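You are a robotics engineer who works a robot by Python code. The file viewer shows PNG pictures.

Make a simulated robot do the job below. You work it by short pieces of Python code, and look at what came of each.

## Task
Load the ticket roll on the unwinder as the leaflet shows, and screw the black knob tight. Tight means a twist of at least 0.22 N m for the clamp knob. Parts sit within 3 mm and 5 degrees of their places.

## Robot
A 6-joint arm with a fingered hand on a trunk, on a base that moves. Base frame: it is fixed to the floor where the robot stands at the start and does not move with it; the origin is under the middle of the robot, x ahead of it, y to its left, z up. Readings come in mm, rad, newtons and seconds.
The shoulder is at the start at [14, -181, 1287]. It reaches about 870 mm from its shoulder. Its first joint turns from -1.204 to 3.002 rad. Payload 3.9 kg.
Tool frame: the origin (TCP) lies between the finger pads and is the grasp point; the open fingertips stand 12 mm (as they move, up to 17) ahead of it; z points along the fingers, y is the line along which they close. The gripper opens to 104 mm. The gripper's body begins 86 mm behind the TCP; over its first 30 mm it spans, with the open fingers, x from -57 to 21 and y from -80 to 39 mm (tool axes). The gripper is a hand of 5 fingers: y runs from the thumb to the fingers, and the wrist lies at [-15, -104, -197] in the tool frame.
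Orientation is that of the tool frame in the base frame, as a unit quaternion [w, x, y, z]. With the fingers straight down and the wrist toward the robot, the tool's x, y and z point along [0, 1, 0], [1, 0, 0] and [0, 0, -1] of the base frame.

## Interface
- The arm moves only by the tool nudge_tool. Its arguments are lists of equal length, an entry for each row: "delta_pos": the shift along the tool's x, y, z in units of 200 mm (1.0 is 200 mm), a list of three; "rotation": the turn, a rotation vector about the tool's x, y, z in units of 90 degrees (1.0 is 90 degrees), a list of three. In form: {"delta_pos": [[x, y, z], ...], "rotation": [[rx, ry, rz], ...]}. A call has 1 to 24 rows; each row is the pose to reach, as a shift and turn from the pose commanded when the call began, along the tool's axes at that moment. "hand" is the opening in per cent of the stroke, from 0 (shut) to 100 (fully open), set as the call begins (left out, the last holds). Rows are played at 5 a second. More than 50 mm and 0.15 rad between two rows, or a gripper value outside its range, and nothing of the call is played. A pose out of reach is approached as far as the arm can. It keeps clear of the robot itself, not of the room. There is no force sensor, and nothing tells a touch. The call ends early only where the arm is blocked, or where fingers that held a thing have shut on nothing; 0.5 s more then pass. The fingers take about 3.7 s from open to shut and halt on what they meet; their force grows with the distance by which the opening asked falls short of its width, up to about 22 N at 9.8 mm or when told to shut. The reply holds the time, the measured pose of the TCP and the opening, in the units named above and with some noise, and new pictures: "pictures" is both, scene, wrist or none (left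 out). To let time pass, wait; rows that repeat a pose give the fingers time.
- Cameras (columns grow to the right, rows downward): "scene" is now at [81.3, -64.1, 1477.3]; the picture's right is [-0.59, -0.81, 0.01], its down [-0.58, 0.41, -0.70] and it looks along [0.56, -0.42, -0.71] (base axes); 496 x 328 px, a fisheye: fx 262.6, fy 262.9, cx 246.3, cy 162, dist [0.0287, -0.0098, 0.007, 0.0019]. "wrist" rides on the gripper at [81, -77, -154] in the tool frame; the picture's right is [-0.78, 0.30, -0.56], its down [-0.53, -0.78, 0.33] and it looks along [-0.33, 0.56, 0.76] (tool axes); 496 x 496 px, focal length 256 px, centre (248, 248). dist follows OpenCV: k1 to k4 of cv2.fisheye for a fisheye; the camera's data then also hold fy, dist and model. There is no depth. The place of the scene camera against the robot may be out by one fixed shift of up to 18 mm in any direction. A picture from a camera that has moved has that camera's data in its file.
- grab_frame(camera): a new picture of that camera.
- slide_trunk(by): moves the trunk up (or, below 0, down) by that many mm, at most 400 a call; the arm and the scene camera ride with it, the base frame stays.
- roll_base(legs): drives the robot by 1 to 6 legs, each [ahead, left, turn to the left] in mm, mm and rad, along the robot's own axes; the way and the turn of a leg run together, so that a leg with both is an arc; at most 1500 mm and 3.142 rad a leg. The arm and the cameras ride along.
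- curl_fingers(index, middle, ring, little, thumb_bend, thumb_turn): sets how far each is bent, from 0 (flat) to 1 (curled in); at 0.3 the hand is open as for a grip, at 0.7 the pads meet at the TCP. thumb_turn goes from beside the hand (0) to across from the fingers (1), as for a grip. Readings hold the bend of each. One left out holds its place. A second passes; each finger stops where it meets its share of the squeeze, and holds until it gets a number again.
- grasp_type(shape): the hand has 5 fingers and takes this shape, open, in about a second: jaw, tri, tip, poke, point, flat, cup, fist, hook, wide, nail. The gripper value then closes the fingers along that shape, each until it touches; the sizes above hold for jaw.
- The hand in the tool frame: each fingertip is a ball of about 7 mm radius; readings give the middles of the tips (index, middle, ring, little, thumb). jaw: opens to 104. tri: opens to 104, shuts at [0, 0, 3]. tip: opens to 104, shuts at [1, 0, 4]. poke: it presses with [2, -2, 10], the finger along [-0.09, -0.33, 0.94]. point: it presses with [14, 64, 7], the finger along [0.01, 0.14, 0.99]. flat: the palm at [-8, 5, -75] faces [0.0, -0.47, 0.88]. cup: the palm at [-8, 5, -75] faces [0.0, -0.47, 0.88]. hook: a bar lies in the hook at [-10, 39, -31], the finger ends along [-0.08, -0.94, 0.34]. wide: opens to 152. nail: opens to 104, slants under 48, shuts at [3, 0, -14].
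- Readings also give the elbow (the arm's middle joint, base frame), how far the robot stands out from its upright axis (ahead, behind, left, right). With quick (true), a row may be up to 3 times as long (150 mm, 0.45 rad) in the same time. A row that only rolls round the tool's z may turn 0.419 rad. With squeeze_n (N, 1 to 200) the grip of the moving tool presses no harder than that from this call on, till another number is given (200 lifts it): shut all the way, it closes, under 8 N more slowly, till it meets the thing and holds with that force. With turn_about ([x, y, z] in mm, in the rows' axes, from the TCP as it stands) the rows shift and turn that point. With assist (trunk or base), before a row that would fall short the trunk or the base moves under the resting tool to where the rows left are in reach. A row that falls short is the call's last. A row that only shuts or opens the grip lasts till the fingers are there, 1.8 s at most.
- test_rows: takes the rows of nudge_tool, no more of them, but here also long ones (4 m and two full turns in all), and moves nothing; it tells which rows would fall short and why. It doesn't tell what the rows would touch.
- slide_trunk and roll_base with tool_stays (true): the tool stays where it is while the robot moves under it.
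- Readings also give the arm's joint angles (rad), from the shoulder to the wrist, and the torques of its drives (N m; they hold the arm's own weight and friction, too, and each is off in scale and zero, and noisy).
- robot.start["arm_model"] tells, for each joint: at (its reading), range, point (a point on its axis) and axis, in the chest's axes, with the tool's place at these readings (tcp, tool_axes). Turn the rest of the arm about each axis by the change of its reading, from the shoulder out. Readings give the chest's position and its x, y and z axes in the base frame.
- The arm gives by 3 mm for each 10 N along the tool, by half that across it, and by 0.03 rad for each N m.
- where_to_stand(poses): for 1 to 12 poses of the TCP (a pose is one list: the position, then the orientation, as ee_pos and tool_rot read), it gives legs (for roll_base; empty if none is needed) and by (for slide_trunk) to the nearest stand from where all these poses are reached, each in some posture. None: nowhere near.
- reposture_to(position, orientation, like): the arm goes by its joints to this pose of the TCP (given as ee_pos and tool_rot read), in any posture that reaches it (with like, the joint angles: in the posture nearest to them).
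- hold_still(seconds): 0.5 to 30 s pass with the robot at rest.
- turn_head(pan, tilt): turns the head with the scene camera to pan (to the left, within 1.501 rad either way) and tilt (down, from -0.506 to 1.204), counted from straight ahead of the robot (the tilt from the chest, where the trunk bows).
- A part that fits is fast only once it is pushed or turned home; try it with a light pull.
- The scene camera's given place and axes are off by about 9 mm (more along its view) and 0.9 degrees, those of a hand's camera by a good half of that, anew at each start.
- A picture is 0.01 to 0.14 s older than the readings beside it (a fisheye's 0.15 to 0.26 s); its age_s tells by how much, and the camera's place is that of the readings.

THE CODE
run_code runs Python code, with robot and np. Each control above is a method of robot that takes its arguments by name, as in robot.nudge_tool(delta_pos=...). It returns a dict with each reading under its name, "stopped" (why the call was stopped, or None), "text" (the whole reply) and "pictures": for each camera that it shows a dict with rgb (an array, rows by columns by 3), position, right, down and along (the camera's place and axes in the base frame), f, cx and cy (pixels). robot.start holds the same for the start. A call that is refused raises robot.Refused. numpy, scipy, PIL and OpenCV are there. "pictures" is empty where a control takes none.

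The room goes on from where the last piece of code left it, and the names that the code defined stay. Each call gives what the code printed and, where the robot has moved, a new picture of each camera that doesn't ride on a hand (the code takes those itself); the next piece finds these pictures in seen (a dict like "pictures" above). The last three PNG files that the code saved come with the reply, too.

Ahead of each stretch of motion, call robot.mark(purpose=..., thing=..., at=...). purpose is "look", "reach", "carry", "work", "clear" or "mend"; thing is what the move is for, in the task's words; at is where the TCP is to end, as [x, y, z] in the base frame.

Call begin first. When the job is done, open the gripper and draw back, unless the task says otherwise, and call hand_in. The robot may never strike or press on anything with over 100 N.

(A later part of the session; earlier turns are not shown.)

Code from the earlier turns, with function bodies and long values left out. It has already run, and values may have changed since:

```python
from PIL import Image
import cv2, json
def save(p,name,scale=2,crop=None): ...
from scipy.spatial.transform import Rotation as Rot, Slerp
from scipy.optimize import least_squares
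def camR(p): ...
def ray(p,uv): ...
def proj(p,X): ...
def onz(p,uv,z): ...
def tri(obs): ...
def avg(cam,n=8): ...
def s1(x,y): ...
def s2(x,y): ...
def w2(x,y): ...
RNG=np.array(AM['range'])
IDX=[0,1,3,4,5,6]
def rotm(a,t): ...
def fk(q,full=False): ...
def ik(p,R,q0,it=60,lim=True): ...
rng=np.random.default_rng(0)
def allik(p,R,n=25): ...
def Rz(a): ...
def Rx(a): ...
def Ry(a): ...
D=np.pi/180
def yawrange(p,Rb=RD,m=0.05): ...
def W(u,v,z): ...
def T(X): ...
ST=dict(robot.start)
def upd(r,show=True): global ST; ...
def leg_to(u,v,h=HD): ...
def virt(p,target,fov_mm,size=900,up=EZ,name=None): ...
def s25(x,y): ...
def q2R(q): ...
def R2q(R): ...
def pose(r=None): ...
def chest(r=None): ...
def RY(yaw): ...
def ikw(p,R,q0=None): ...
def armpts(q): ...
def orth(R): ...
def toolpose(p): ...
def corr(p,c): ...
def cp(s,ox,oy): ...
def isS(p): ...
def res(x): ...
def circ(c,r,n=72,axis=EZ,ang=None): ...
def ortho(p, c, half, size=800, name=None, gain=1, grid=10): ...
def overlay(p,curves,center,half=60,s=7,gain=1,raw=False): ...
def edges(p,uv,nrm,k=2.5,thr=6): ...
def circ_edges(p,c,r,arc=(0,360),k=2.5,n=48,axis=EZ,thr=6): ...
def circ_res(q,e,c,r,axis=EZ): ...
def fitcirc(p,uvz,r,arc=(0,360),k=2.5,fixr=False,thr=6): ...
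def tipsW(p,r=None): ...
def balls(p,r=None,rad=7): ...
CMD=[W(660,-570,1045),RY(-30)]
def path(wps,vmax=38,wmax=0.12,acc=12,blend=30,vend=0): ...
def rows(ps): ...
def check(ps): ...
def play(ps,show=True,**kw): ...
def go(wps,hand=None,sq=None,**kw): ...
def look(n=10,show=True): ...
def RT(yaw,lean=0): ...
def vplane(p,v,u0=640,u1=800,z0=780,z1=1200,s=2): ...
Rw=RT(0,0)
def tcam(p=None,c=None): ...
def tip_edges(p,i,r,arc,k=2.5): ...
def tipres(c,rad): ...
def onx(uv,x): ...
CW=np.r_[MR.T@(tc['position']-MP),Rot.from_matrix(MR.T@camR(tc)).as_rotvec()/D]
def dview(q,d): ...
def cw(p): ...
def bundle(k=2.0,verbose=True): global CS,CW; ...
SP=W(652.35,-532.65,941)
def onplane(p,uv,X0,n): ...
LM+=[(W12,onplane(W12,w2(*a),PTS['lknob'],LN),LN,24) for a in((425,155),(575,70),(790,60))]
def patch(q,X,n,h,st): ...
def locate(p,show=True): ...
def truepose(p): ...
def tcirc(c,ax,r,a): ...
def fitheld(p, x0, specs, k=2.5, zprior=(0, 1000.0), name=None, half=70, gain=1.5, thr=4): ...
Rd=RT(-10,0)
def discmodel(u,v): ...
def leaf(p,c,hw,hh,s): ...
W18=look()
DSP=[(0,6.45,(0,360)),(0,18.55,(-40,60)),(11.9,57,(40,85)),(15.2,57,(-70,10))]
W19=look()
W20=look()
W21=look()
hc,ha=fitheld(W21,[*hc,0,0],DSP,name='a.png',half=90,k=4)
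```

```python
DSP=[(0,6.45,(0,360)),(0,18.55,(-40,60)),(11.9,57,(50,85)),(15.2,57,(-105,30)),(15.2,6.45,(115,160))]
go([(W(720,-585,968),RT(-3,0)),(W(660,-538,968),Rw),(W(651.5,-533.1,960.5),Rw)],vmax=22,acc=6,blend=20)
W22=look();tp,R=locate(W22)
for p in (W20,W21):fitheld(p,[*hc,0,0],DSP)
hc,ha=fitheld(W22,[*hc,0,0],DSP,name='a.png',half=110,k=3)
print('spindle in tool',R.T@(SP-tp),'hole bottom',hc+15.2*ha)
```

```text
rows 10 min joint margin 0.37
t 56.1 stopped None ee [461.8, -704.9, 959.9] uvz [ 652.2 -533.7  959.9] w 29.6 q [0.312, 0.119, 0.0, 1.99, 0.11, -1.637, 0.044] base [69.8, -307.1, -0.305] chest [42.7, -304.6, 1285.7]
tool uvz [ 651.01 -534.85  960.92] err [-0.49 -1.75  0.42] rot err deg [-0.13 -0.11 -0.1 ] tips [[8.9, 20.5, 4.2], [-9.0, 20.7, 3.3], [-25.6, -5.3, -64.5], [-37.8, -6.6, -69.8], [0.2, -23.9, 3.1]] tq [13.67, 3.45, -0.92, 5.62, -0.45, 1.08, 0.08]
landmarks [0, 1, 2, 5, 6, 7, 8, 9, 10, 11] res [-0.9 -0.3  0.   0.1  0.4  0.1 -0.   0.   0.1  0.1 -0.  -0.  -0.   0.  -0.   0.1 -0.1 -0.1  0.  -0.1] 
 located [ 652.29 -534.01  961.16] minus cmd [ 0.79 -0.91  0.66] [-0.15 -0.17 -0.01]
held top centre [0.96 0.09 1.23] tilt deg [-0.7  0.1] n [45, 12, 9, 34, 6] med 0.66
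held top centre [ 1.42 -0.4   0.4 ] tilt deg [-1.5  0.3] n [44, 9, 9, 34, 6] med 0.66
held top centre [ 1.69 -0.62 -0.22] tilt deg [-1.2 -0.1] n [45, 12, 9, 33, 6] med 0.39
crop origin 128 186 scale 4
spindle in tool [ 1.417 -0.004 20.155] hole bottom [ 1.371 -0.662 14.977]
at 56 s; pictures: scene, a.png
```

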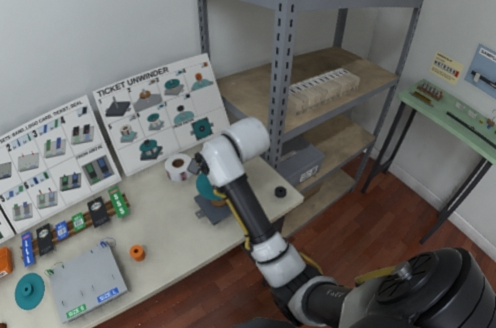

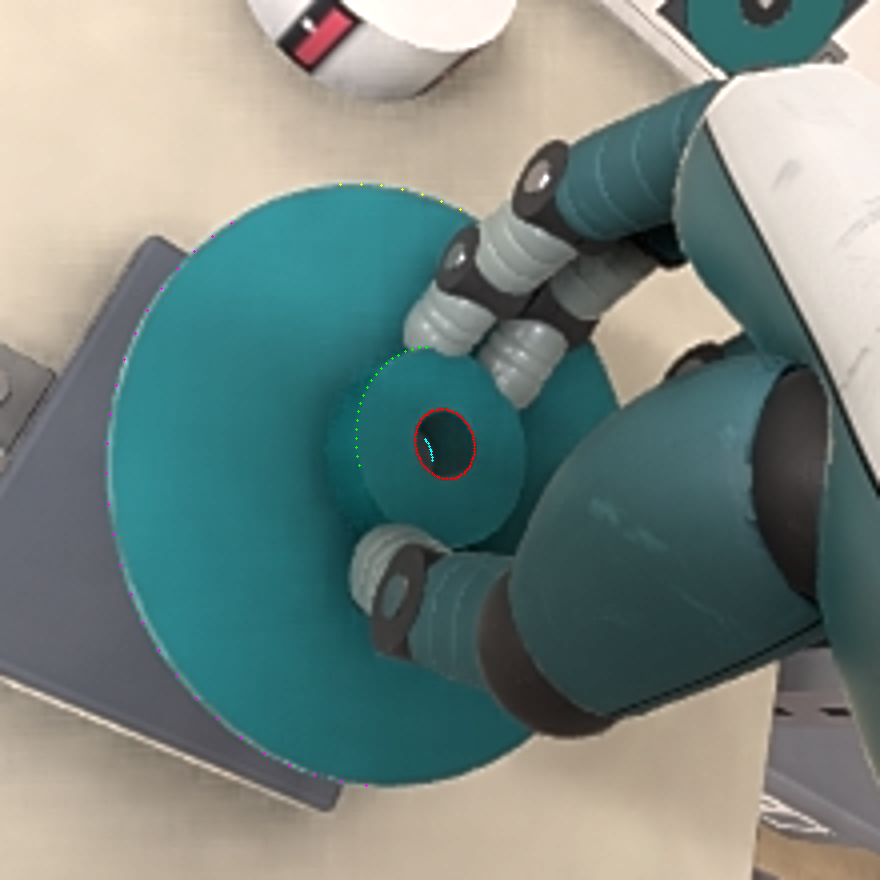

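```python
play([(W(651.7,-533.1,z),Rw) for z in(957,953,949,945,941,937)])
W23=look();tp,R=locate(W23)
hc,ha=fitheld(W23,[*hc,0,0],DSP[1:4],name='a.png',half=90,k=3)
print('spindle in tool',R.T@(SP-tp))
```

```text
t 57.8 stopped None ee [461.8, -705.9, 937.6] uvz [ 652.5 -534.6  937.6] w 29.6 q [0.276, 0.112, 0.0, 1.953, 0.101, -1.564, 0.037] base [69.8, -307.1, -0.305] chest [42.6, -304.5, 1285.7]
tool uvz [ 652.56 -533.4   938.68] err [ 0.86 -0.3   1.68] rot err deg [-0.26 -0.18 -0.02] tips [[8.9, 20.5, 4.2], [-9.0, 20.7, 3.3], [-25.6, -5.3, -64.5], [-37.8, -6.6, -69.8], [0.2, -23.9, 3.1]] tq [12.11, 3.08, -1.35, 6.35, -0.41, 1.09, 0.05]
landmarks [0, 1, 2, 3, 4, 5, 6, 7, 8, 9, 10, 11] res [-0.9 -0.5 -0.   0.1  0.8  0.3 -0.  -0.1  0.   0.1 -0.1 -0.1  0.2  0.1 -0.  -0.   0.2 -0.  -0.  -0.1 -0.1 -0.  -0.1  0. ] 
 located [ 652.6  -533.16  936.76] minus cmd [ 0.9  -0.06 -0.24] [-0.15 -0.11 -0.01]
held top centre [ 1.59 -0.58  0.25] tilt deg [-0.1 -0.3] n [11, 9, 33] med 0.32
crop origin 148 206 scale 5
spindle in tool [ 0.496 -0.245 -4.247]
at 58 s; pictures: scene, a.png
```

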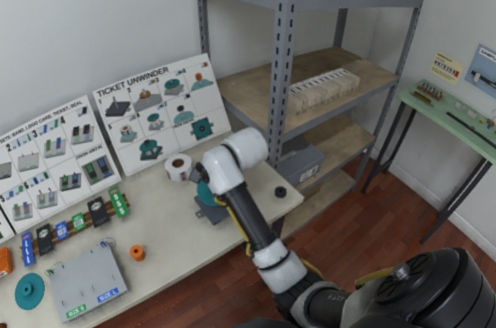

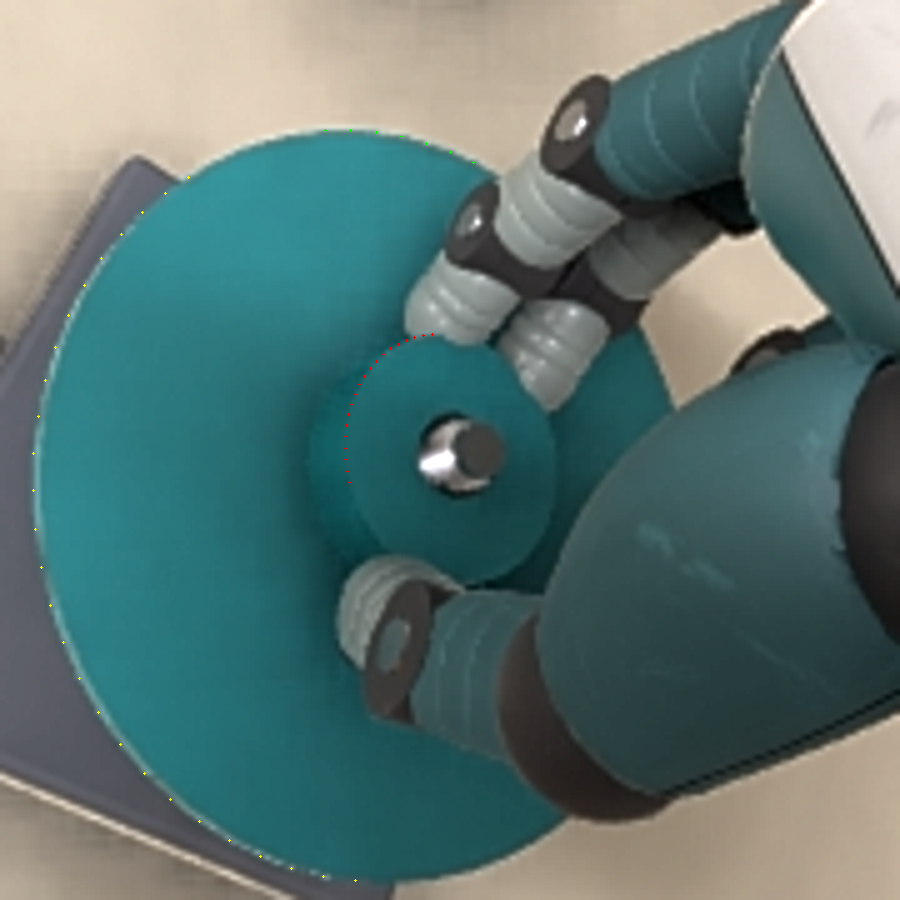

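```python
go([(W(651.7,-533.6,887.5),Rw)],vmax=10,acc=4)
W24=look();tp,R=locate(W24)
hc,ha=fitheld(W24,[*hc,0,0],DSP[1:4],name='a.png',half=100,k=3)
print('spindle in tool',R.T@(SP-tp),'hub top',T(tp+R@hc))
for bu,bv in[(175,-120),(175,-140),(185,-110)]:
    print(bu,bv)
    for n,(u,v) in dict(sp=(652,-533),roll=(838,-496),core=(631,-261)).items():
        print('  ',n,(u-bu,v-bv),[yawrange([u-bu+30,v-bv+3,z-1287+8]) for z in(865,920,985)])
```

```text
rows 8 min joint margin 0.45
t 59.6 stopped None ee [461.6, -705.2, 889.4] uvz [ 652.1 -534.   889.4] w 28.8 q [0.209, 0.105, 0.0, 1.868, 0.093, -1.412, 0.026] base [69.9, -307.1, -0.305] chest [42.5, -304.6, 1285.7]
tool uvz [ 651.22 -534.16  888.69] err [-0.48 -0.56  1.19] rot err deg [-0.14 -0.23 -0.09] tips [[8.9, 20.5, 4.2], [-9.0, 20.7, 3.3], [-25.1, -4.2, -65.1], [-37.8, -6.6, -69.8], [1.3, -24.8, 2.7]] tq [10.88, 4.38, -1.22, 5.65, -0.34, 0.98, 0.12]
landmarks [1, 2, 3, 4, 5, 7, 8, 9] res [-0.4 -0.4  1.   0.1 -0.1  0.2  0.2  0.1 -0.1 -0.1 -0.3  0.1  0.2 -0.  -0.  -0.2] 
 located [ 652.73 -534.1   889.41] minus cmd [ 1.03 -0.5   1.91] [-0.05 -0.17  0.11]
held top centre [ 1.54 -0.49  0.9 ] tilt deg [0.1 0.2] n [10, 9, 31] med 0.5
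crop origin 138 196 scale 5
spindle in tool [  1.407  -0.217 -51.59 ] hub top [ 652.232 -532.562  888.51 ]
175 -120
   sp (477, -413) [(-130, 100, 24), (-100, 80, 19), (-80, 80, 17)]
   roll (663, -376) [(-50, 10, 7), (-70, 20, 10), (-80, 30, 12)]
   core (456, -141) [(0, 90, 10), (10, 70, 7), (10, 40, 4)]
175 -140
   sp (477, -393) [(-120, 100, 23), (-100, 80, 19), (-80, 80, 17)]
   roll (663, -356) [(-60, 20, 9), (-70, 30, 11), (-80, 40, 13)]
   core (456, -121) [(10, 90, 9), (20, 70, 6), (20, 40, 3)]
185 -110
   sp (467, -423) [(-120, 100, 23), (-100, 80, 19), (-80, 80, 17)]
   roll (653, -386) [(-60, 10, 8), (-70, 30, 11), (-80, 30, 12)]
   core (446, -151) [(0, 90, 10), (10, 70, 7), (10, 40, 4)]
at 60 s; pictures: scene, a.png
```

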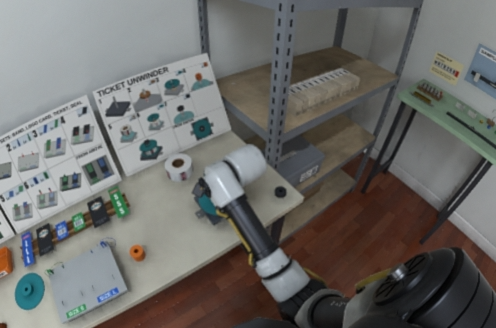

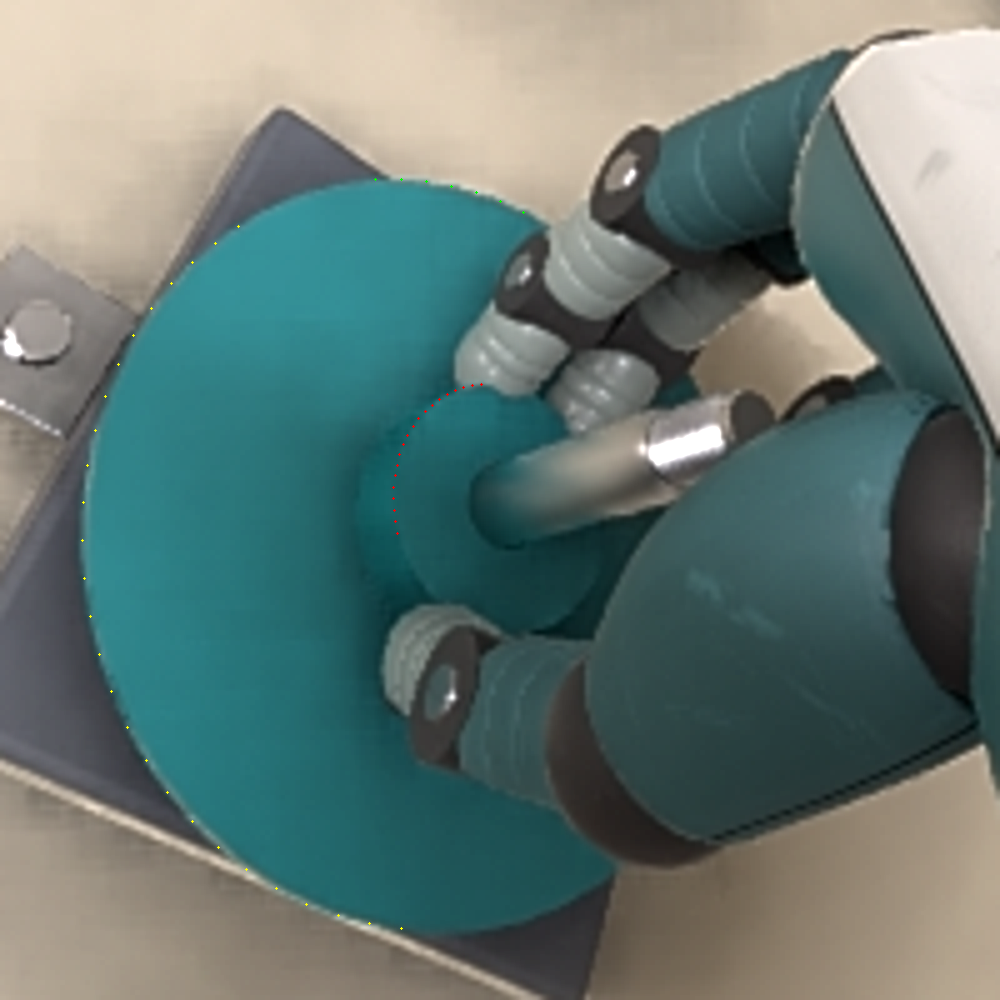

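```python
robot.mark(purpose='clear',thing='lower disc',at=W(645,-500,975).tolist())
play([(CMD[0]+[0,0,2],CMD[1])],hand=52)
go([(W(652,-533,975),RT(2,0)),(W(625,-450,975),RT(18,0))],vmax=32,acc=10,blend=18)
robot.mark(purpose='reach',thing='orange core',at=W(631.5,-261.3,870).tolist())
def roll_to(u,v):
    b0=np.array(ST['robot x, y, heading']);r=upd(robot.roll_base(legs=[leg_to(u,v)]));b1=np.array(r['robot x, y, heading'])
    Rr=Rz(b1[2]-b0[2]);CMD[:]=[Rr@(CMD[0]-[b0[0],b0[1],0])+[b1[0],b1[1],0],Rr@CMD[1]];print('base',T([b1[0],b1[1],0]),b1[2],'cmd',T(CMD[0]))
roll_to(175,-120)
Rc=RT(25,0)
go([(W(630.5,-263,950),Rc),(W(630.5,-261,910),Rc)],vmax=24,acc=7,blend=25)
W25=look();save(W25,'w.png',2)
print(fitcirc(W25,(631.5,-261.3,876.5),6.4,k=4),fitcirc(W25,(631.5,-261.3,876.5),18.5,(-120,40),k=4),fitcirc(W25,(631.5,-261.3,850),18.5,(80,180),k=4))
```

```text
t 60.3 stopped None ee [461.7, -705.0, 889.6] uvz [ 652.1 -533.8  889.6] w 38.6 q [0.209, 0.103, 0.0, 1.868, 0.091, -1.415, 0.026] base [69.9, -307.1, -0.305] chest [42.6, -304.5, 1285.7]
rows 9 min joint margin 0.23
t 62.6 stopped None ee [461.9, -617.1, 975.7] uvz [ 625.9 -449.9  975.7] w 54.1 q [0.312, -0.11, 0.0, 2.101, 0.087, -1.78, -0.269] base [69.8, -307.1, -0.305] chest [43.3, -302.3, 1287.3]
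t 64.6 stopped None ee [521.7, -480.2, 975.7] uvz [ 641.8 -301.4  975.7] w 54.1 q [0.314, -0.108, 0.0, 2.1, 0.084, -1.78, -0.271] base [130.5, -170.3, -0.308] chest [104.3, -166.5, 1287.2]
base [ 175.617 -123.252    0.   ] -0.308 cmd [ 641.282 -302.684  975.   ]
rows 7 min joint margin 0.19
t 65.5 stopped None ee [522.0, -462.3, 965.0] uvz [ 636.7 -284.2  965. ] w 54.1 q [0.29, -0.168, 0.0, 2.094, 0.059, -1.765, -0.34] base [130.4, -170.5, -0.308] chest [104.1, -166.4, 1287.2]
tool uvz [ 637.23 -285.43  965.12] err [  6.73 -24.43  55.12] rot err deg [ 0.16 -0.04 -4.36] tips [[9.1, 34.1, 3.7], [-7.3, 34.1, 4.6], [-24.6, -6.7, -56.2], [-36.0, -8.2, -62.5], [1.6, -34.4, 3.0]] tq [11.51, -0.79, -1.17, 5.45, -0.07, 1.0, 0.12]
[ 631.9  -263.63  876.5     6.35   48.      0.08] [ 631.76 -263.66  876.5    18.41   48.      0.07] [ 631.28 -263.12  850.     17.65   48.      0.09]
at 66 s; pictures: scene, w.png
```

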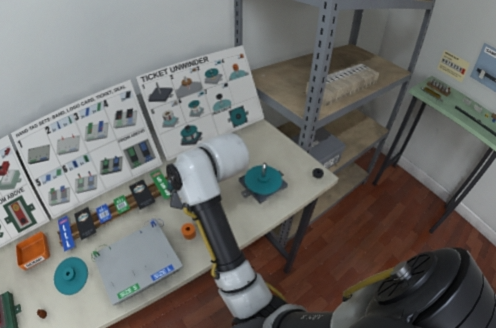

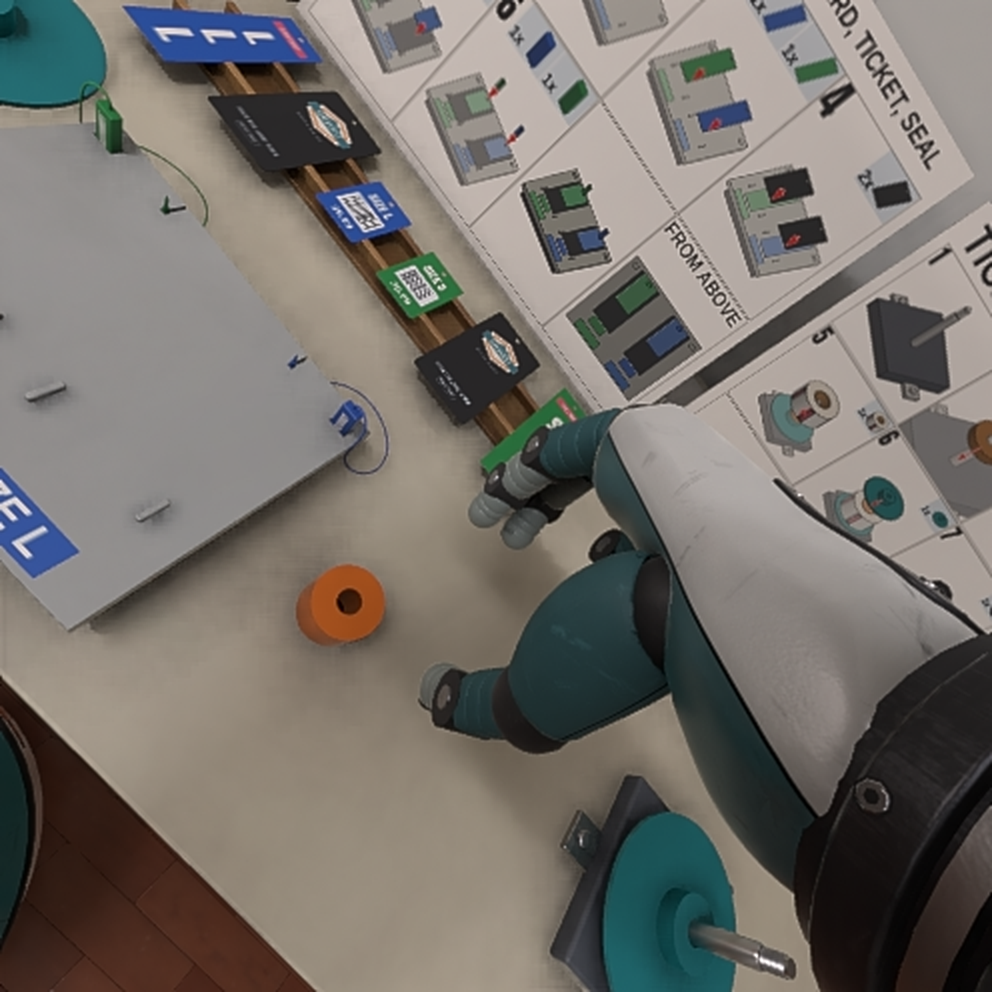

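```python
print(ST['text'])
old=[CMD[0].copy(),CMD[1].copy()]
CMD[:]=pose()
for yaw in(25,40,55,70):
    ps=[(W(631.5,-263,920),RT(yaw)),(W(631.5,-263,868),RT(yaw))]
    print(yaw,robot.test_rows(**rows(ps))['text'],[ikw(*p,ST['joint angles'])[0] for p in ps])
```

```text
time: 65.5
ee_pos: [522.0, -462.3, 965.0]
tool_rot: [-0.001, 0.686, 0.727, 0.001]
gripper_width: 54.1
shape: tri
bend: [0.49, 0.49, 0.95, 0.96, 0.48, 1.0]
fingertips: [[9.1, 34.1, 3.7], [-7.3, 34.1, 4.6], [-24.6, -6.7, -56.2], [-36.0, -8.2, -62.5], [1.6, -34.4, 3.0]]
joint angles: [0.29, -0.168, 0.0, 2.094, 0.059, -1.765, -0.34]
joint torques: [11.51, -0.79, -1.17, 5.45, -0.07, 1.0, 0.12]
elbow: [216.5, -334.2, 981.1]
out of reach, approached as far as the arm can: row 3 (row 3: the arm would meet the robot's body; short by 12.0 mm and 0.035 rad)
joints allow a turn about the tool's z of: [0.0, -0.873]
trunk travel left (down, up): [-390.0, 67.0]
robot x, y, heading: [130.4, -170.5, -0.308]
stands out: [532.0, 324.0, 284.0, 284.0]
chest position: [104.1, -166.4, 1287.2]
chest axes: [[0.9525, -0.3043, -0.0138], [0.3043, 0.9526, 0.0014], [0.0127, -0.0055, 0.9999]]
head pan, tilt: [-0.627, 0.78]
25 would fall short: row 1, 2 (row 1: the arm would meet the robot's body; short by 50.0 mm and 0.07 rad; another posture of the arm reaches the last pose; with assist the robot looks for a place from which the rows are in reach)
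fingertips at the last pose, as now bent (base frame): [[557.0, -428.0, 863.0], [559.0, -445.0, 863.0], [521.0, -467.0, 923.0], [521.0, -478.0, 929.0], [489.0, -445.0, 864.0]] [array([ 0.205, -0.208,  0.   ,  2.027,  0.069, -1.635, -0.437]), array([ 0.136, -0.184,  0.   ,  1.93 ,  0.097, -1.47 , -0.453])]
40 every row is in reach
fingertips at the last pose, as now bent (base frame): [[552.0, -420.0, 863.0], [559.0, -436.0, 863.0], [527.0, -467.0, 923.0], [531.0, -477.0, 929.0], [492.0, -454.0, 864.0]] [array([ 0.244, -0.099,  0.   ,  2.006,  0.309, -1.718, -0.577]), array([ 0.179, -0.088,  0.   ,  1.906,  0.318, -1.562, -0.629])]
55 every row is in reach
fingertips at the last pose, as now bent (base frame): [[546.0, -413.0, 863.0], [556.0, -427.0, 863.0], [534.0, -465.0, 923.0], [540.0, -474.0, 929.0], [496.0, -462.0, 864.0]] [array([ 0.296, -0.015,  0.   ,  1.953,  0.518, -1.798, -0.729]), array([ 0.237, -0.015,  0.   ,  1.851,  0.506, -1.658, -0.81 ])]
70 every row is in reach
fingertips at the last pose, as now bent (base frame): [[538.0, -409.0, 863.0], [551.0, -419.0, 863.0], [540.0, -462.0, 923.0], [548.0, -469.0, 929.0], [502.0, -469.0, 864.0]] [array([ 0.36 ,  0.034,  0.   ,  1.872,  0.677, -1.891, -0.905]), array([ 0.307,  0.027,  0.   ,  1.767,  0.644, -1.766, -1.005])]
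at 66 s; pictures: scene
```

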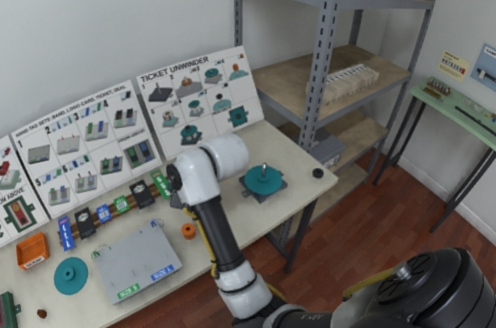

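```python
import re
def sync():
    A=[];B=[];tips=np.array(ST['fingertips'])
    for i in range(10):
        d=rng.uniform(-150,150,3);t=robot.test_rows(delta_pos=[(d/200).tolist()],rotation=[[0,0,0]])['text']
        m=re.search(r'base frame\): (\[\[.*\]\])',t)
        if m:A.append(tips+d);B.append(np.array(json.loads(m.group(1))))
    A=np.vstack(A);B=np.vstack(B);R=Rot.align_vectors(B-B.mean(0),A-A.mean(0))[0].as_matrix();p=B.mean(0)-R@A.mean(0)
    print('sync',T(p).round(2),'shift',T(p-CMD[0]).round(2),(T(Rot.from_matrix(R@CMD[1].T).as_rotvec())/D).round(2),'rms',np.std(B-A@R.T-p).round(2));return [p,R]
def check(ps):
    q=np.array(ST['joint angles']);m=9;m2=9
    for p,R in ps:
        q,e=ikw(p,R,q);m=min(m,np.min(np.minimum(q-RNG[:,0],RNG[:,1]-q)[IDX]));m2=min(m2,q[1])
        if e>1e-3: print('IK fail',T(p),q);return False
    t=robot.test_rows(**rows(ps[:24]))['text'].split('\n')[0]
    print('rows',len(ps),'margin',round(m,2),'J2',round(m2,2),t);return t.startswith('every row')
def play(ps,show=True,**kw):
    for i in range(0,len(ps),24):
        ch=ps[i:i+24];r=upd(robot.nudge_tool(**rows(ch),**kw),show)
        if r['stopped'] or 'out of reach' in r['text']: print(r['text']);CMD[:]=pose(r);raise RuntimeError('stopped')
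        CMD[:]=[ch[-1][0].copy(),ch[-1][1].copy()]
    return r
s=sync()
assert np.linalg.norm(s[0]-CMD[0])<15
CMD[:]=s
Rc=RT(42,0)
go([(W(631,-265,925),Rc),(W(631,-263.2,898),Rc)],vmax=18,wmax=0.11,acc=7,blend=12)
W26=look()
print(fitcirc(W26,(631.5,-263.5,876.5),6.4,k=4),fitcirc(W26,(631.5,-263.5,876.5),18.5,(-60,90),k=4),fitcirc(W26,(631.5,-263.5,850),18.5,(100,170),k=4))
Image.fromarray(overlay(W26,[],(230,300),70,7,gain=1.3)).save('a.png')
```

```text
sync [ 637.65 -284.76  964.14] shift [ 0.92 -0.55 -0.86] [-0.18 -0.13  0.04] rms 0.42
rows 7 margin 0.26 J2 -0.15 every row is in reach
t 67.3 stopped None ee [521.8, -437.7, 897.3] uvz [ 629.2 -260.8  897.3] w 54.1 q [0.22, -0.096, 0.0, 1.97, 0.326, -1.677, -0.623] base [130.4, -170.5, -0.308] chest [104.0, -166.9, 1287.2]
tool uvz [ 630.15 -262.5   897.67] err [-0.85  0.7  -0.33] rot err deg [0.1  0.36 0.09] tips [[9.1, 34.1, 3.7], [-7.3, 34.1, 4.6], [-24.6, -6.7, -56.2], [-36.0, -8.2, -62.5], [1.6, -34.4, 3.0]] tq [11.24, -0.19, -1.07, 6.35, -0.07, 0.88, 0.09]
[ 630.73 -263.4   876.5     6.38   48.      0.1 ] [ 630.69 -263.4   876.5    18.26   48.      0.11] [ 630.07 -262.75  850.     17.52   48.      0.09]
crop origin 160 230 scale 7
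at 67 s; pictures: scene, a.png
```

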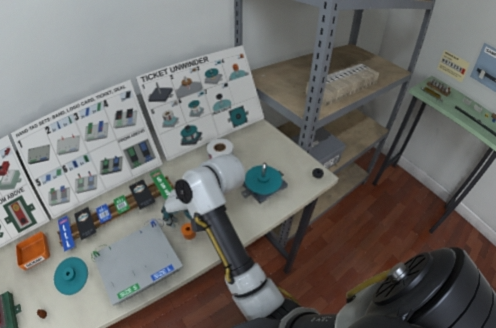

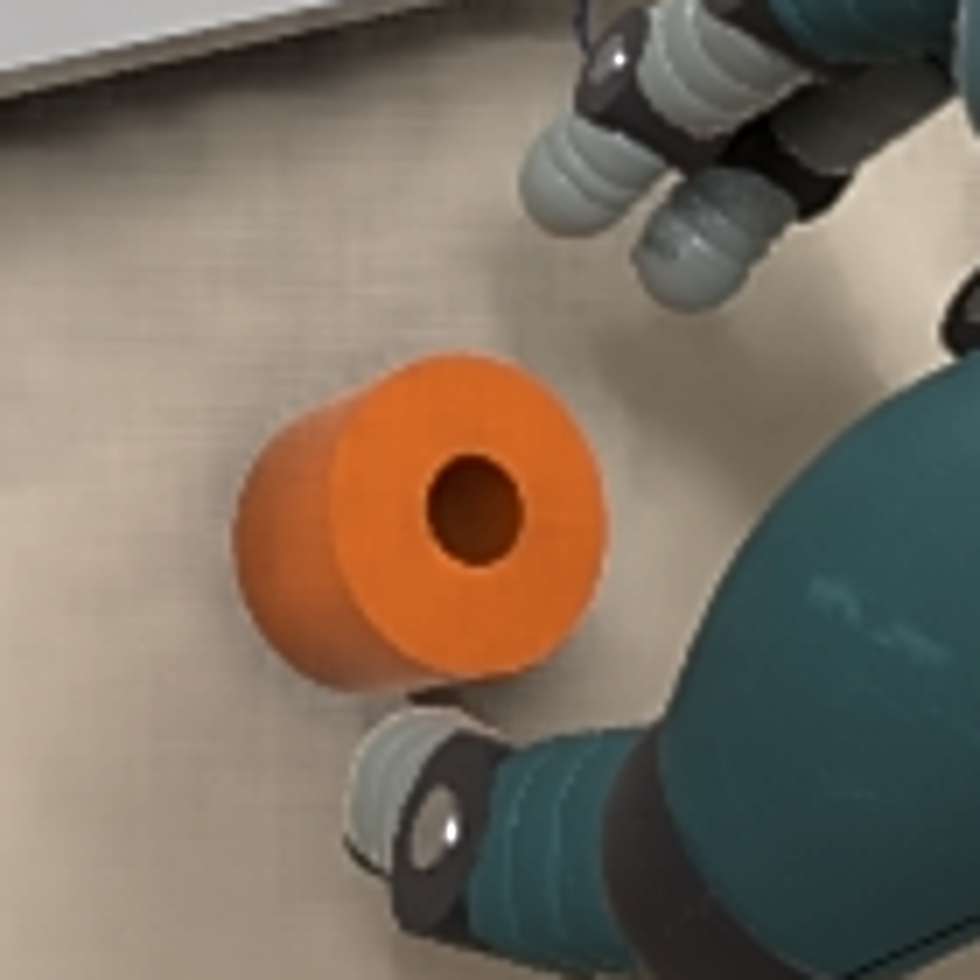

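```python
go([(W(632,-264.6,868.5),Rc)],vmax=10,acc=5)
play([(CMD[0],CMD[1])],hand=0,squeeze_n=8)
W27=look()
CSP=[(0,6.45,(0,360)),(0,18.3,(-50,60)),(0,18.3,(130,170)),(26.5,18.3,(-40,30))]
hc,ha=fitheld(W27,[1,0,-8,0,0],CSP,name='a.png',half=60,k=4,zprior=(-8.3,1))
```

```text
rows 5 margin 0.32 J2 -0.08 every row is in reach
t 68.9 stopped None ee [523.4, -440.0, 869.8] uvz [ 631.4 -262.5  869.8] w 54.1 q [0.188, -0.084, 0.0, 1.909, 0.337, -1.59, -0.651] base [130.4, -170.5, -0.308] chest [104.0, -166.8, 1287.2]
t 71.6 stopped None ee [524.3, -441.9, 868.6] uvz [ 632.8 -264.1  868.6] w 29.1 q [0.192, -0.082, 0.0, 1.904, 0.337, -1.59, -0.651] base [130.4, -170.5, -0.308] chest [103.9, -166.8, 1287.2]
tool uvz [ 632.24 -265.32  869.14] err [ 0.24 -0.72  0.64] rot err deg [-0.02  0.23 -0.03] tips [[7.7, 20.7, 4.7], [-8.4, 20.5, 4.7], [-25.1, -4.8, -65.4], [-37.9, -5.5, -69.8], [-0.4, -25.2, 3.0]] tq [11.27, 0.17, -1.28, 6.13, -0.09, 0.79, 0.06]
held top centre [ 1.11 -1.47 -8.55] tilt deg [-0.5  0.8] n [45, 12, 5, 9] med 0.48
crop origin 185 235 scale 8
at 72 s; pictures: scene, a.png
```

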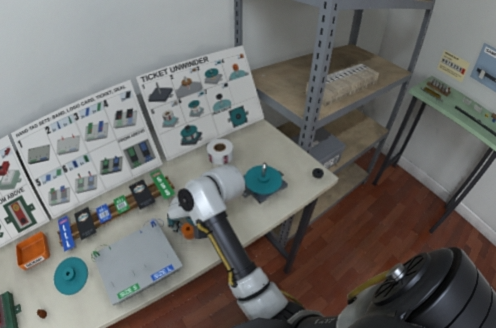

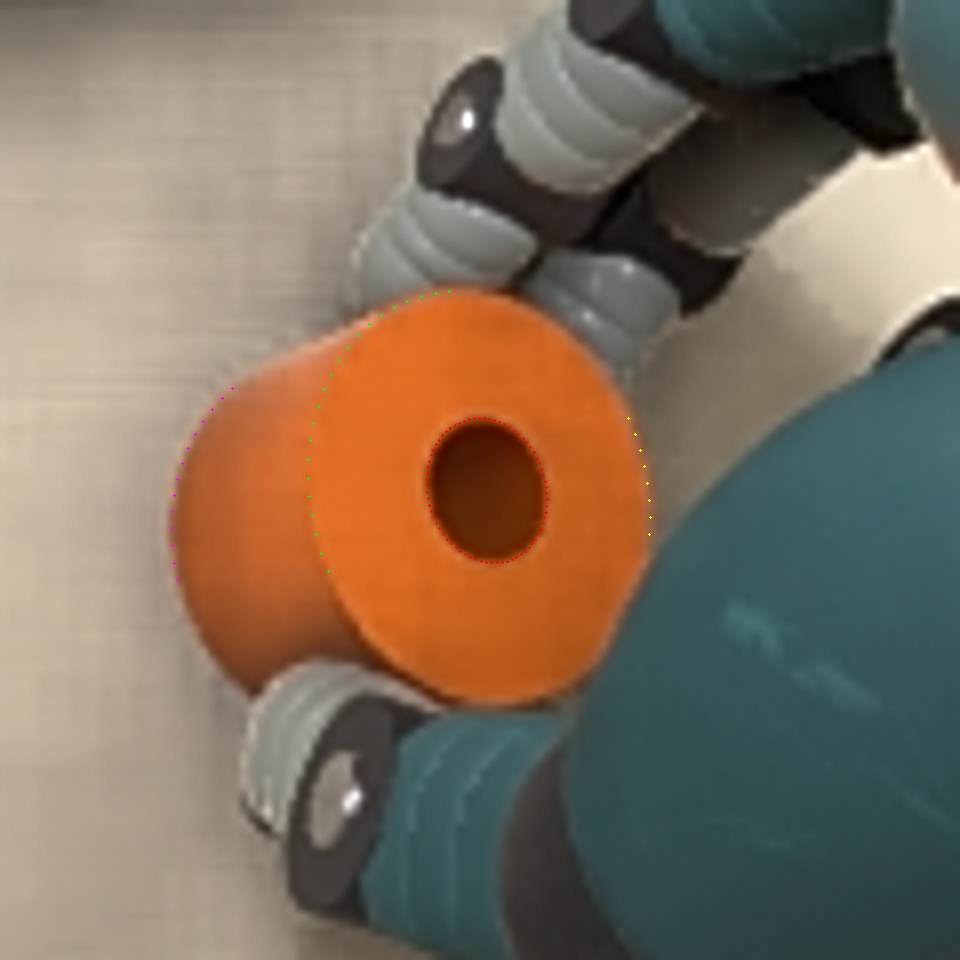

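```python
def locate(p,show=True):
    p.pop('dv',None)
    for it in range(2):
        q=cw(p);q0=corr(p,CW);Xs=[];us=[];ids=[]
        for j,(ref,X,n,h) in enumerate(LM):
            uv=proj(q,X)[0]
            if uv.min()<12 or uv.max()>484 or (X-q['position'])@q['along']<0:continue
            st=0.2;a,e1,e2=patch(cw(ref),X,n,h,st);b,_,_=patch(q,X,n,h+(9 if it==0 else 3),st)
            m=cv2.matchTemplate(b,a,cv2.TM_CCOEFF_NORMED);_,mx,_,l=cv2.minMaxLoc(m)
            if mx<0.9:continue
            d=(np.array(l)-(m.shape[0]-1)/2)*st;Xs.append(X);us.append(proj(q,X+d[0]*e1+d[1]*e2)[0]);ids.append(j)
        s=least_squares(lambda d:np.r_[d/[2.5,2.5,1.0,.14,.14,.25],((proj(dview(q0,d),Xs)-us)/0.25).ravel()],np.zeros(6),loss='soft_l1')
        p['dv']=s.x
    tp,R=truepose(p)
    if show:print('landmarks',ids,'res',(s.fun[6:]*.25).round(1),'\n located',T(tp).round(2),'minus cmd',T(tp-CMD[0]).round(2),(T(Rot.from_matrix(R@CMD[1].T).as_rotvec())/D).round(2))
    return tp,R
robot.mark(purpose='carry',thing='orange core',at=W(653,-533.5,907).tolist())
go([(W(632,-268,925),Rc),(W(645,-420,972),RT(18)),(W(653,-525,972),Rw),(W(653.3,-534.5,963),Rw)],vmax=36,acc=8,blend=35)
W28=look();tp,R=locate(W28)
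hc,ha=fitheld(W28,[*hc,0,0],CSP,k=3,zprior=(-8.3,1))
print('spindle in tool',R.T@(SP-tp),'hole bottom',hc+26.5*ha)
Image.fromarray(overlay(W28,[circ(SP,4,30),circ(SP-[0,0,52.5],6.4,30),circ(SP-[0,0,52.5],18.5),circ(SP-[0,0,64.4],57)],(215,300),80,6,gain=1.4)).save('a.png')
```

```text
rows 14 margin 0.28 J2 -0.07 every row is in reach
t 74.9 stopped None ee [461.3, -705.4, 963.3] uvz [ 651.8 -534.3  963.3] w 29.3 q [0.169, 0.763, 0.0, 1.916, 0.677, -1.344, 0.236] base [130.4, -170.5, -0.308] chest [103.1, -168.6, 1286.7]
tool uvz [ 652.33 -535.28  964.75] err [-0.97 -0.78  1.75] rot err deg [-0.08  0.18  0.03] tips [[7.7, 20.7, 4.7], [-8.4, 20.5, 4.7], [-25.2, -3.8, -66.2], [-37.3, -5.9, -71.0], [-0.4, -23.8, 2.5]] tq [10.34, 16.68, -1.13, 5.3, -0.55, 1.11, 0.12]
landmarks [1, 2, 3, 5, 6, 7, 8, 9, 10, 11] res [-0.2 -0.1  0.4  0.2 -0.2 -0.  -0.2  0.   0.1  0.1 -0.  -0.1  0.1 -0.1  0.   0.  -0.1 -0.1  0.   0. ] 
 located [ 652.93 -533.41  962.89] minus cmd [-0.37  1.09 -0.11] [0.02 0.16 0.14]
held top centre [ 0.79 -1.5  -9.07] tilt deg [ 0.6 -0.2] n [45, 14, 5, 9] med 0.37
spindle in tool [ 0.751 -0.519 21.889] hole bottom [ 1.08  -1.616 17.424]
crop origin 135 220 scale 6
at 75 s; pictures: scene, a.png
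```

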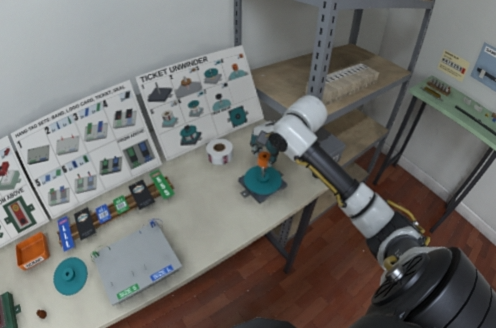

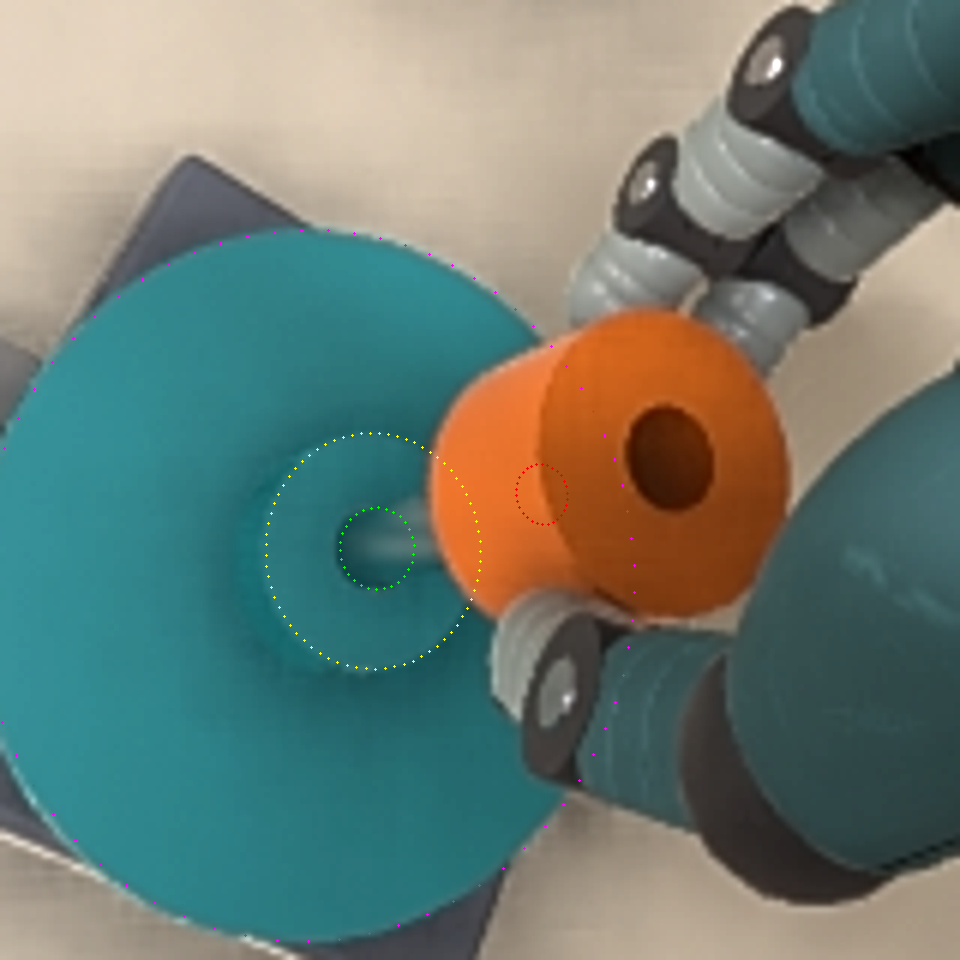

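```python
play([(W(654.1,-534.6,z),Rw) for z in(960.5,957,953,949,945,941,936,930)])
W29=look();tp,R=locate(W29)
hc,ha=fitheld(W29,[*hc,0,0],CSP[1:],k=3,zprior=(-8.8,1),name='a.png',half=60)
print('spindle in tool',R.T@(SP-tp))
```

```text
t 77.0 stopped None ee [462.9, -706.3, 930.8] uvz [ 653.6 -534.7  930.8] w 29.3 q [0.145, 0.703, 0.0, 1.859, 0.627, -1.286, 0.185] base [130.4, -170.5, -0.308] chest [103.4, -168.5, 1287.0]
tool uvz [ 653.3  -534.07  930.2 ] err [-0.8   0.53  0.2 ] rot err deg [-0.11  0.18 -0.03] tips [[8.5, 19.9, 4.7], [-8.4, 20.5, 4.7], [-25.2, -3.8, -66.2], [-37.3, -5.9, -71.0], [-0.3, -24.8, 2.8]] tq [10.71, 17.21, -1.27, 5.16, -0.71, 1.0, 0.05]
landmarks [1, 2, 3, 4, 5, 6, 7, 8, 9, 10, 11] res [-0.1 -0.2  0.6  0.1 -0.2  0.1  0.1  0.1 -0.1 -0.1  0.2  0.1 -0.   0.   0.  -0.   0.  -0.  -0.1 -0.1 -0.1  0. ] 
 located [ 653.97 -533.43  929.6 ] minus cmd [-0.13  1.17 -0.4 ] [-0.03  0.19  0.18]
held top centre [ 0.98 -1.81 -8.9 ] tilt deg [0.8 0.2] n [13, 5, 9] med 0.45
crop origin 185 236 scale 8
spindle in tool [  0.782  -1.657 -11.393]
at 77 s; pictures: scene, a.png
```

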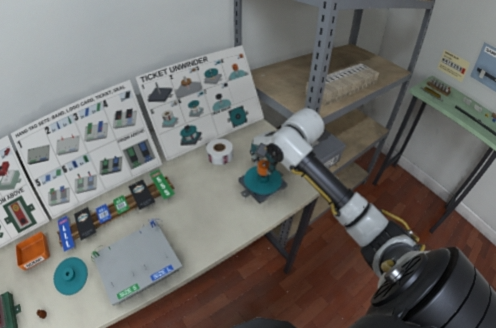

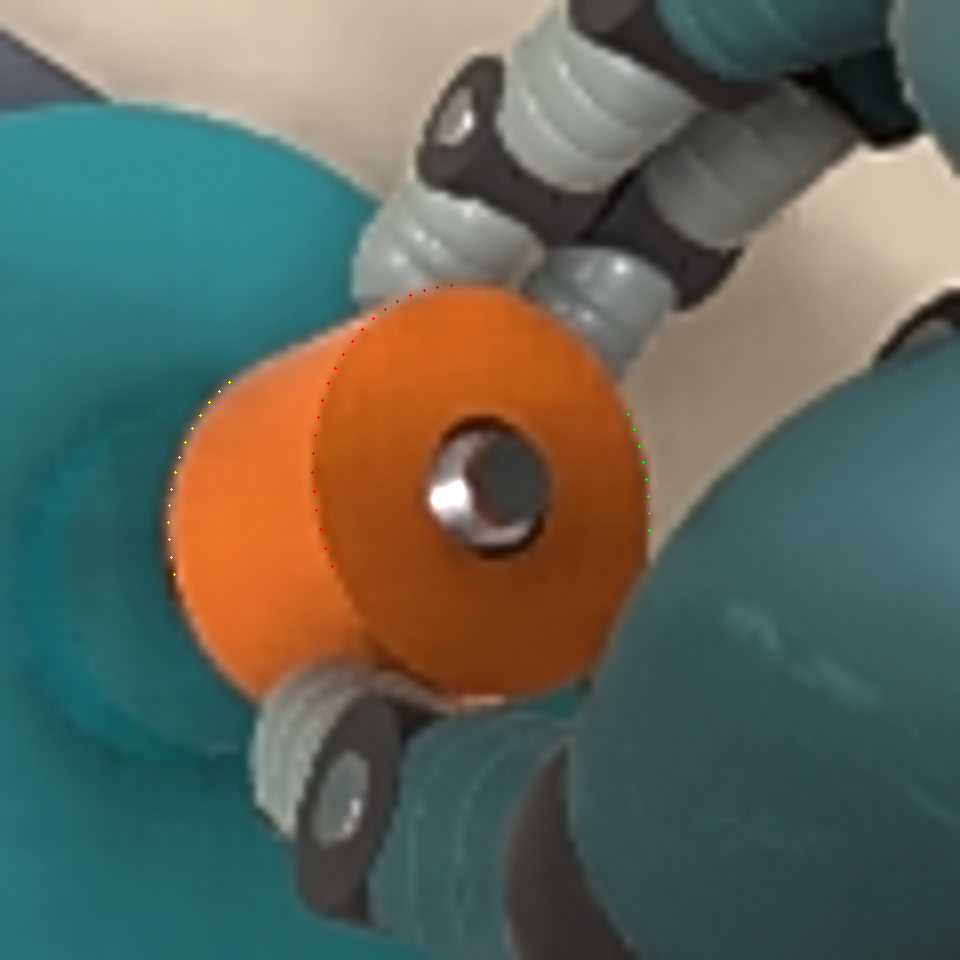

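```python
go([(W(654.1,-534.6,905.3),Rw)],vmax=9,acc=4)
W30=look();tp,R=locate(W30);hc,ha=fitheld(W30,[*hc,0,0],CSP[1:3],k=3,zprior=(-8.8,1));print('core top',T(tp+R@hc))
assert abs(T(tp+R@hc)[2]-915)<2.5
robot.mark(purpose='clear',thing='orange core',at=W(654,-534,970).tolist())
play([(CMD[0]+[0,0,1],CMD[1])],hand=100)
Rr=RT(-10)
robot.mark(purpose='reach',thing='ticket roll',at=W(837.6,-496,879).tolist())
go([(W(654,-534.6,978),Rw),(W(770,-510,975),RT(-6)),(W(837,-497,945),Rr),(W(837,-497,918),Rr)],vmax=34,acc=9,blend=22)
W31=look();tp,R=locate(W31)
print(fitcirc(W31,(837.6,-496.1,888.25),44.1,(-80,60)),fitcirc(W31,(837.6,-496.1,888.25),21.2,k=1.2),fitcirc(W31,(837.6,-496.1,850),44.1,(100,160)))
Image.fromarray(overlay(W31,[],(230,300),100,5,gain=1.3)).save('a.png')
```

```text
rows 5 margin 0.67 J2 0.66 every row is in reach
t 78.3 stopped None ee [463.7, -705.7, 907.6] uvz [ 654.2 -533.9  907.6] w 29.3 q [0.127, 0.661, 0.0, 1.819, 0.592, -1.239, 0.152] base [130.4, -170.5, -0.308] chest [103.2, -168.5, 1287.1]
tool uvz [ 653.55 -534.64  907.09] err [-0.55 -0.04  1.79] rot err deg [-0.27 -0.09  0.1 ] tips [[8.5, 19.9, 4.7], [-8.4, 20.5, 4.7], [-25.2, -3.8, -66.2], [-37.3, -5.9, -71.0], [-1.0, -24.8, 3.2]] tq [8.57, 13.71, -1.19, 4.95, -0.34, 0.51, 0.17]
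landmarks [1, 2, 3, 4, 5, 7, 8, 9] res [-0.4 -0.4  0.9  0.1 -0.2  0.3  0.1  0.  -0.1 -0.1 -0.3  0.   0.2  0.   0.1 -0.1] 
 located [ 654.04 -533.46  906.52] minus cmd [-0.06  1.14  1.22] [-0.1   0.02  0.22]
held top centre [ 0.9  -1.91 -8.64] tilt deg [ 1.9 -1.2] n [13, 3] med 0.32
core top [ 652.135 -532.547  915.161]
t 79.8 stopped None ee [463.4, -705.8, 907.2] uvz [ 654.  -534.1  907.2] w 101.6 q [0.127, 0.661, 0.0, 1.819, 0.595, -1.243, 0.154] base [130.4, -170.5, -0.308] chest [103.5, -168.9, 1287.0]
rows 12 margin 0.55 J2 0.23 every row is in reach
t 83.2 stopped None ee [649.6, -723.8, 918.4] uvz [ 837.  -495.3  918.4] w 101.6 q [0.813, 0.229, 0.0, 0.967, 0.138, -1.129, 0.038] base [130.4, -170.5, -0.308] chest [104.3, -167.7, 1285.8]
tool uvz [ 836.13 -496.14  918.66] err [-0.87  0.86  0.66] rot err deg [0.09 0.07 0.14] tips [[9.6, 58.5, 2.6], [-8.5, 58.9, 4.8], [-25.3, -7.8, -56.4], [-35.8, -8.6, -62.5], [-0.3, -60.7, 1.5]] tq [19.83, 6.8, -1.17, 6.58, -0.4, 0.95, 0.1]
landmarks [5, 7, 8, 9, 10, 11] res [ 0.   0.4 -0.1  0.   0.  -0.1 -0.   0.5  0.1 -0.1 -0.1 -0.3] 
 located [ 839.27 -494.9   919.25] minus cmd [2.27 2.1  1.25] [0.05 0.07 0.3 ]
[ 838.66 -495.13  888.25   44.03   48.      0.11] [ 838.42 -494.97  888.25   21.4    48.      0.09] [ 838.39 -495.    850.     44.     47.      0.08]
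crop origin 130 200 scale 5
at 83 s; pictures: scene, a.png
```

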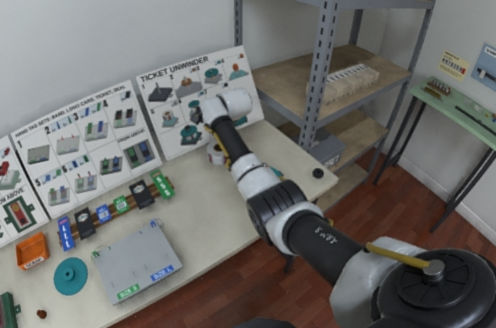

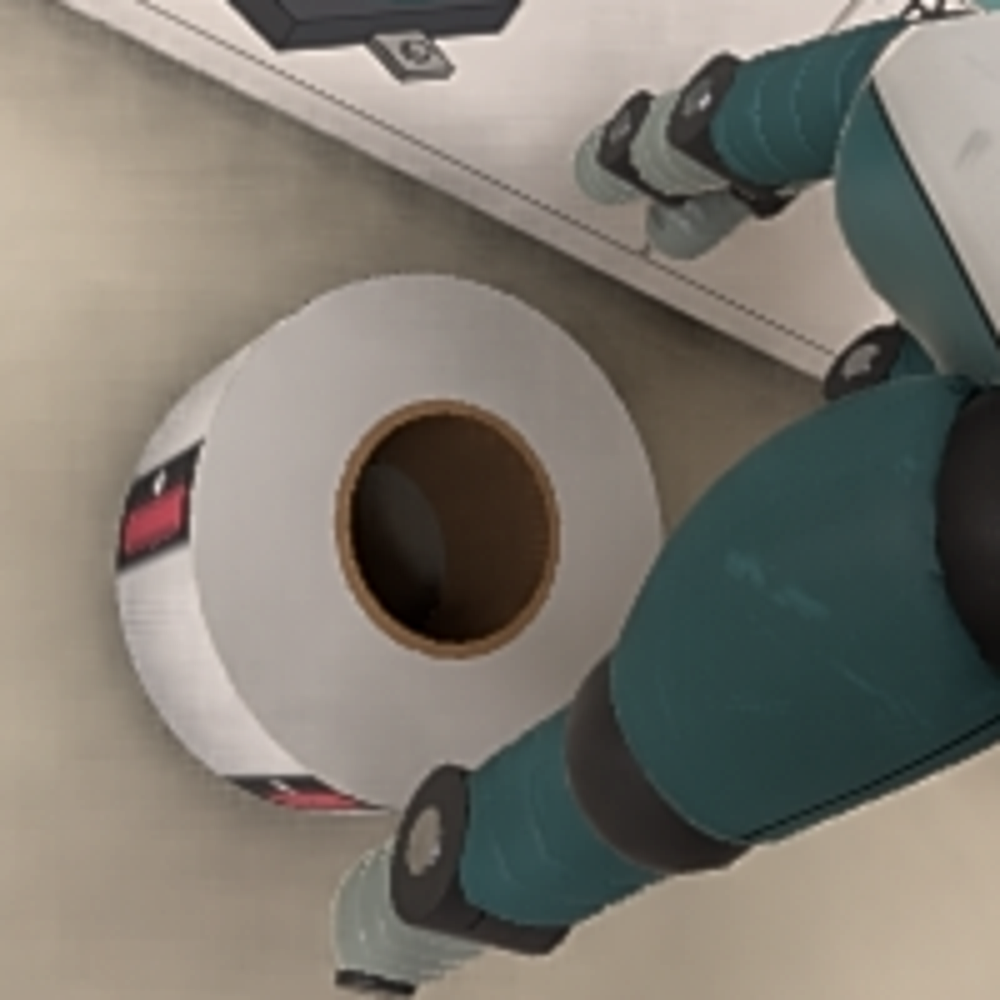

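```python
print(fitcirc(W31,(838.4,-495,888.25),18.8,k=1.2))
go([(W(836.3,-497.4,878.5),Rr)],vmax=12,acc=5)
play([(CMD[0],CMD[1])],hand=0,squeeze_n=12)
W32=look()
RSP=[(0,21.4,(0,360)),(0,44.05,(-60,75)),(0,44.05,(115,135)),(38.25,44.05,(-55,10))]
hc,ha=fitheld(W32,[0,0,-9,0,0],RSP,name='a.png',half=100,k=2,zprior=(-9,1))
```

```text
[ 838.46 -495.1   888.25   18.94   48.      0.09]
rows 6 margin 0.62 J2 0.22 every row is in reach
t 84.7 stopped None ee [648.6, -724.9, 879.1] uvz [ 836.3 -496.7  879.1] w 101.6 q [0.805, 0.222, 0.0, 0.852, 0.14, -1.005, 0.024] base [130.4, -170.5, -0.308] chest [104.3, -167.8, 1285.8]
t 86.5 stopped None ee [648.4, -725.1, 878.7] uvz [ 836.2 -496.9  878.7] w 78.8 q [0.803, 0.222, 0.0, 0.853, 0.14, -1.004, 0.026] base [130.4, -170.5, -0.308] chest [104.3, -167.8, 1285.8]
tool uvz [ 835.52 -499.18  878.47] err [-0.78 -1.78 -0.03] rot err deg [-0.02 -0.15 -0.  ] tips [[8.6, 47.1, 3.7], [-8.8, 46.0, 3.5], [-24.7, -6.5, -62.1], [-35.6, -8.0, -67.3], [0.2, -48.6, 2.7]] tq [20.31, 6.45, -1.03, 6.89, -0.49, 1.01, 0.12]
held top centre [  2.38  -0.14 -10.5 ] tilt deg [-0.3  0.3] n [42, 33, 5, 16] med 0.39
crop origin 146 192 scale 5
at 86 s; pictures: scene, a.png
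```

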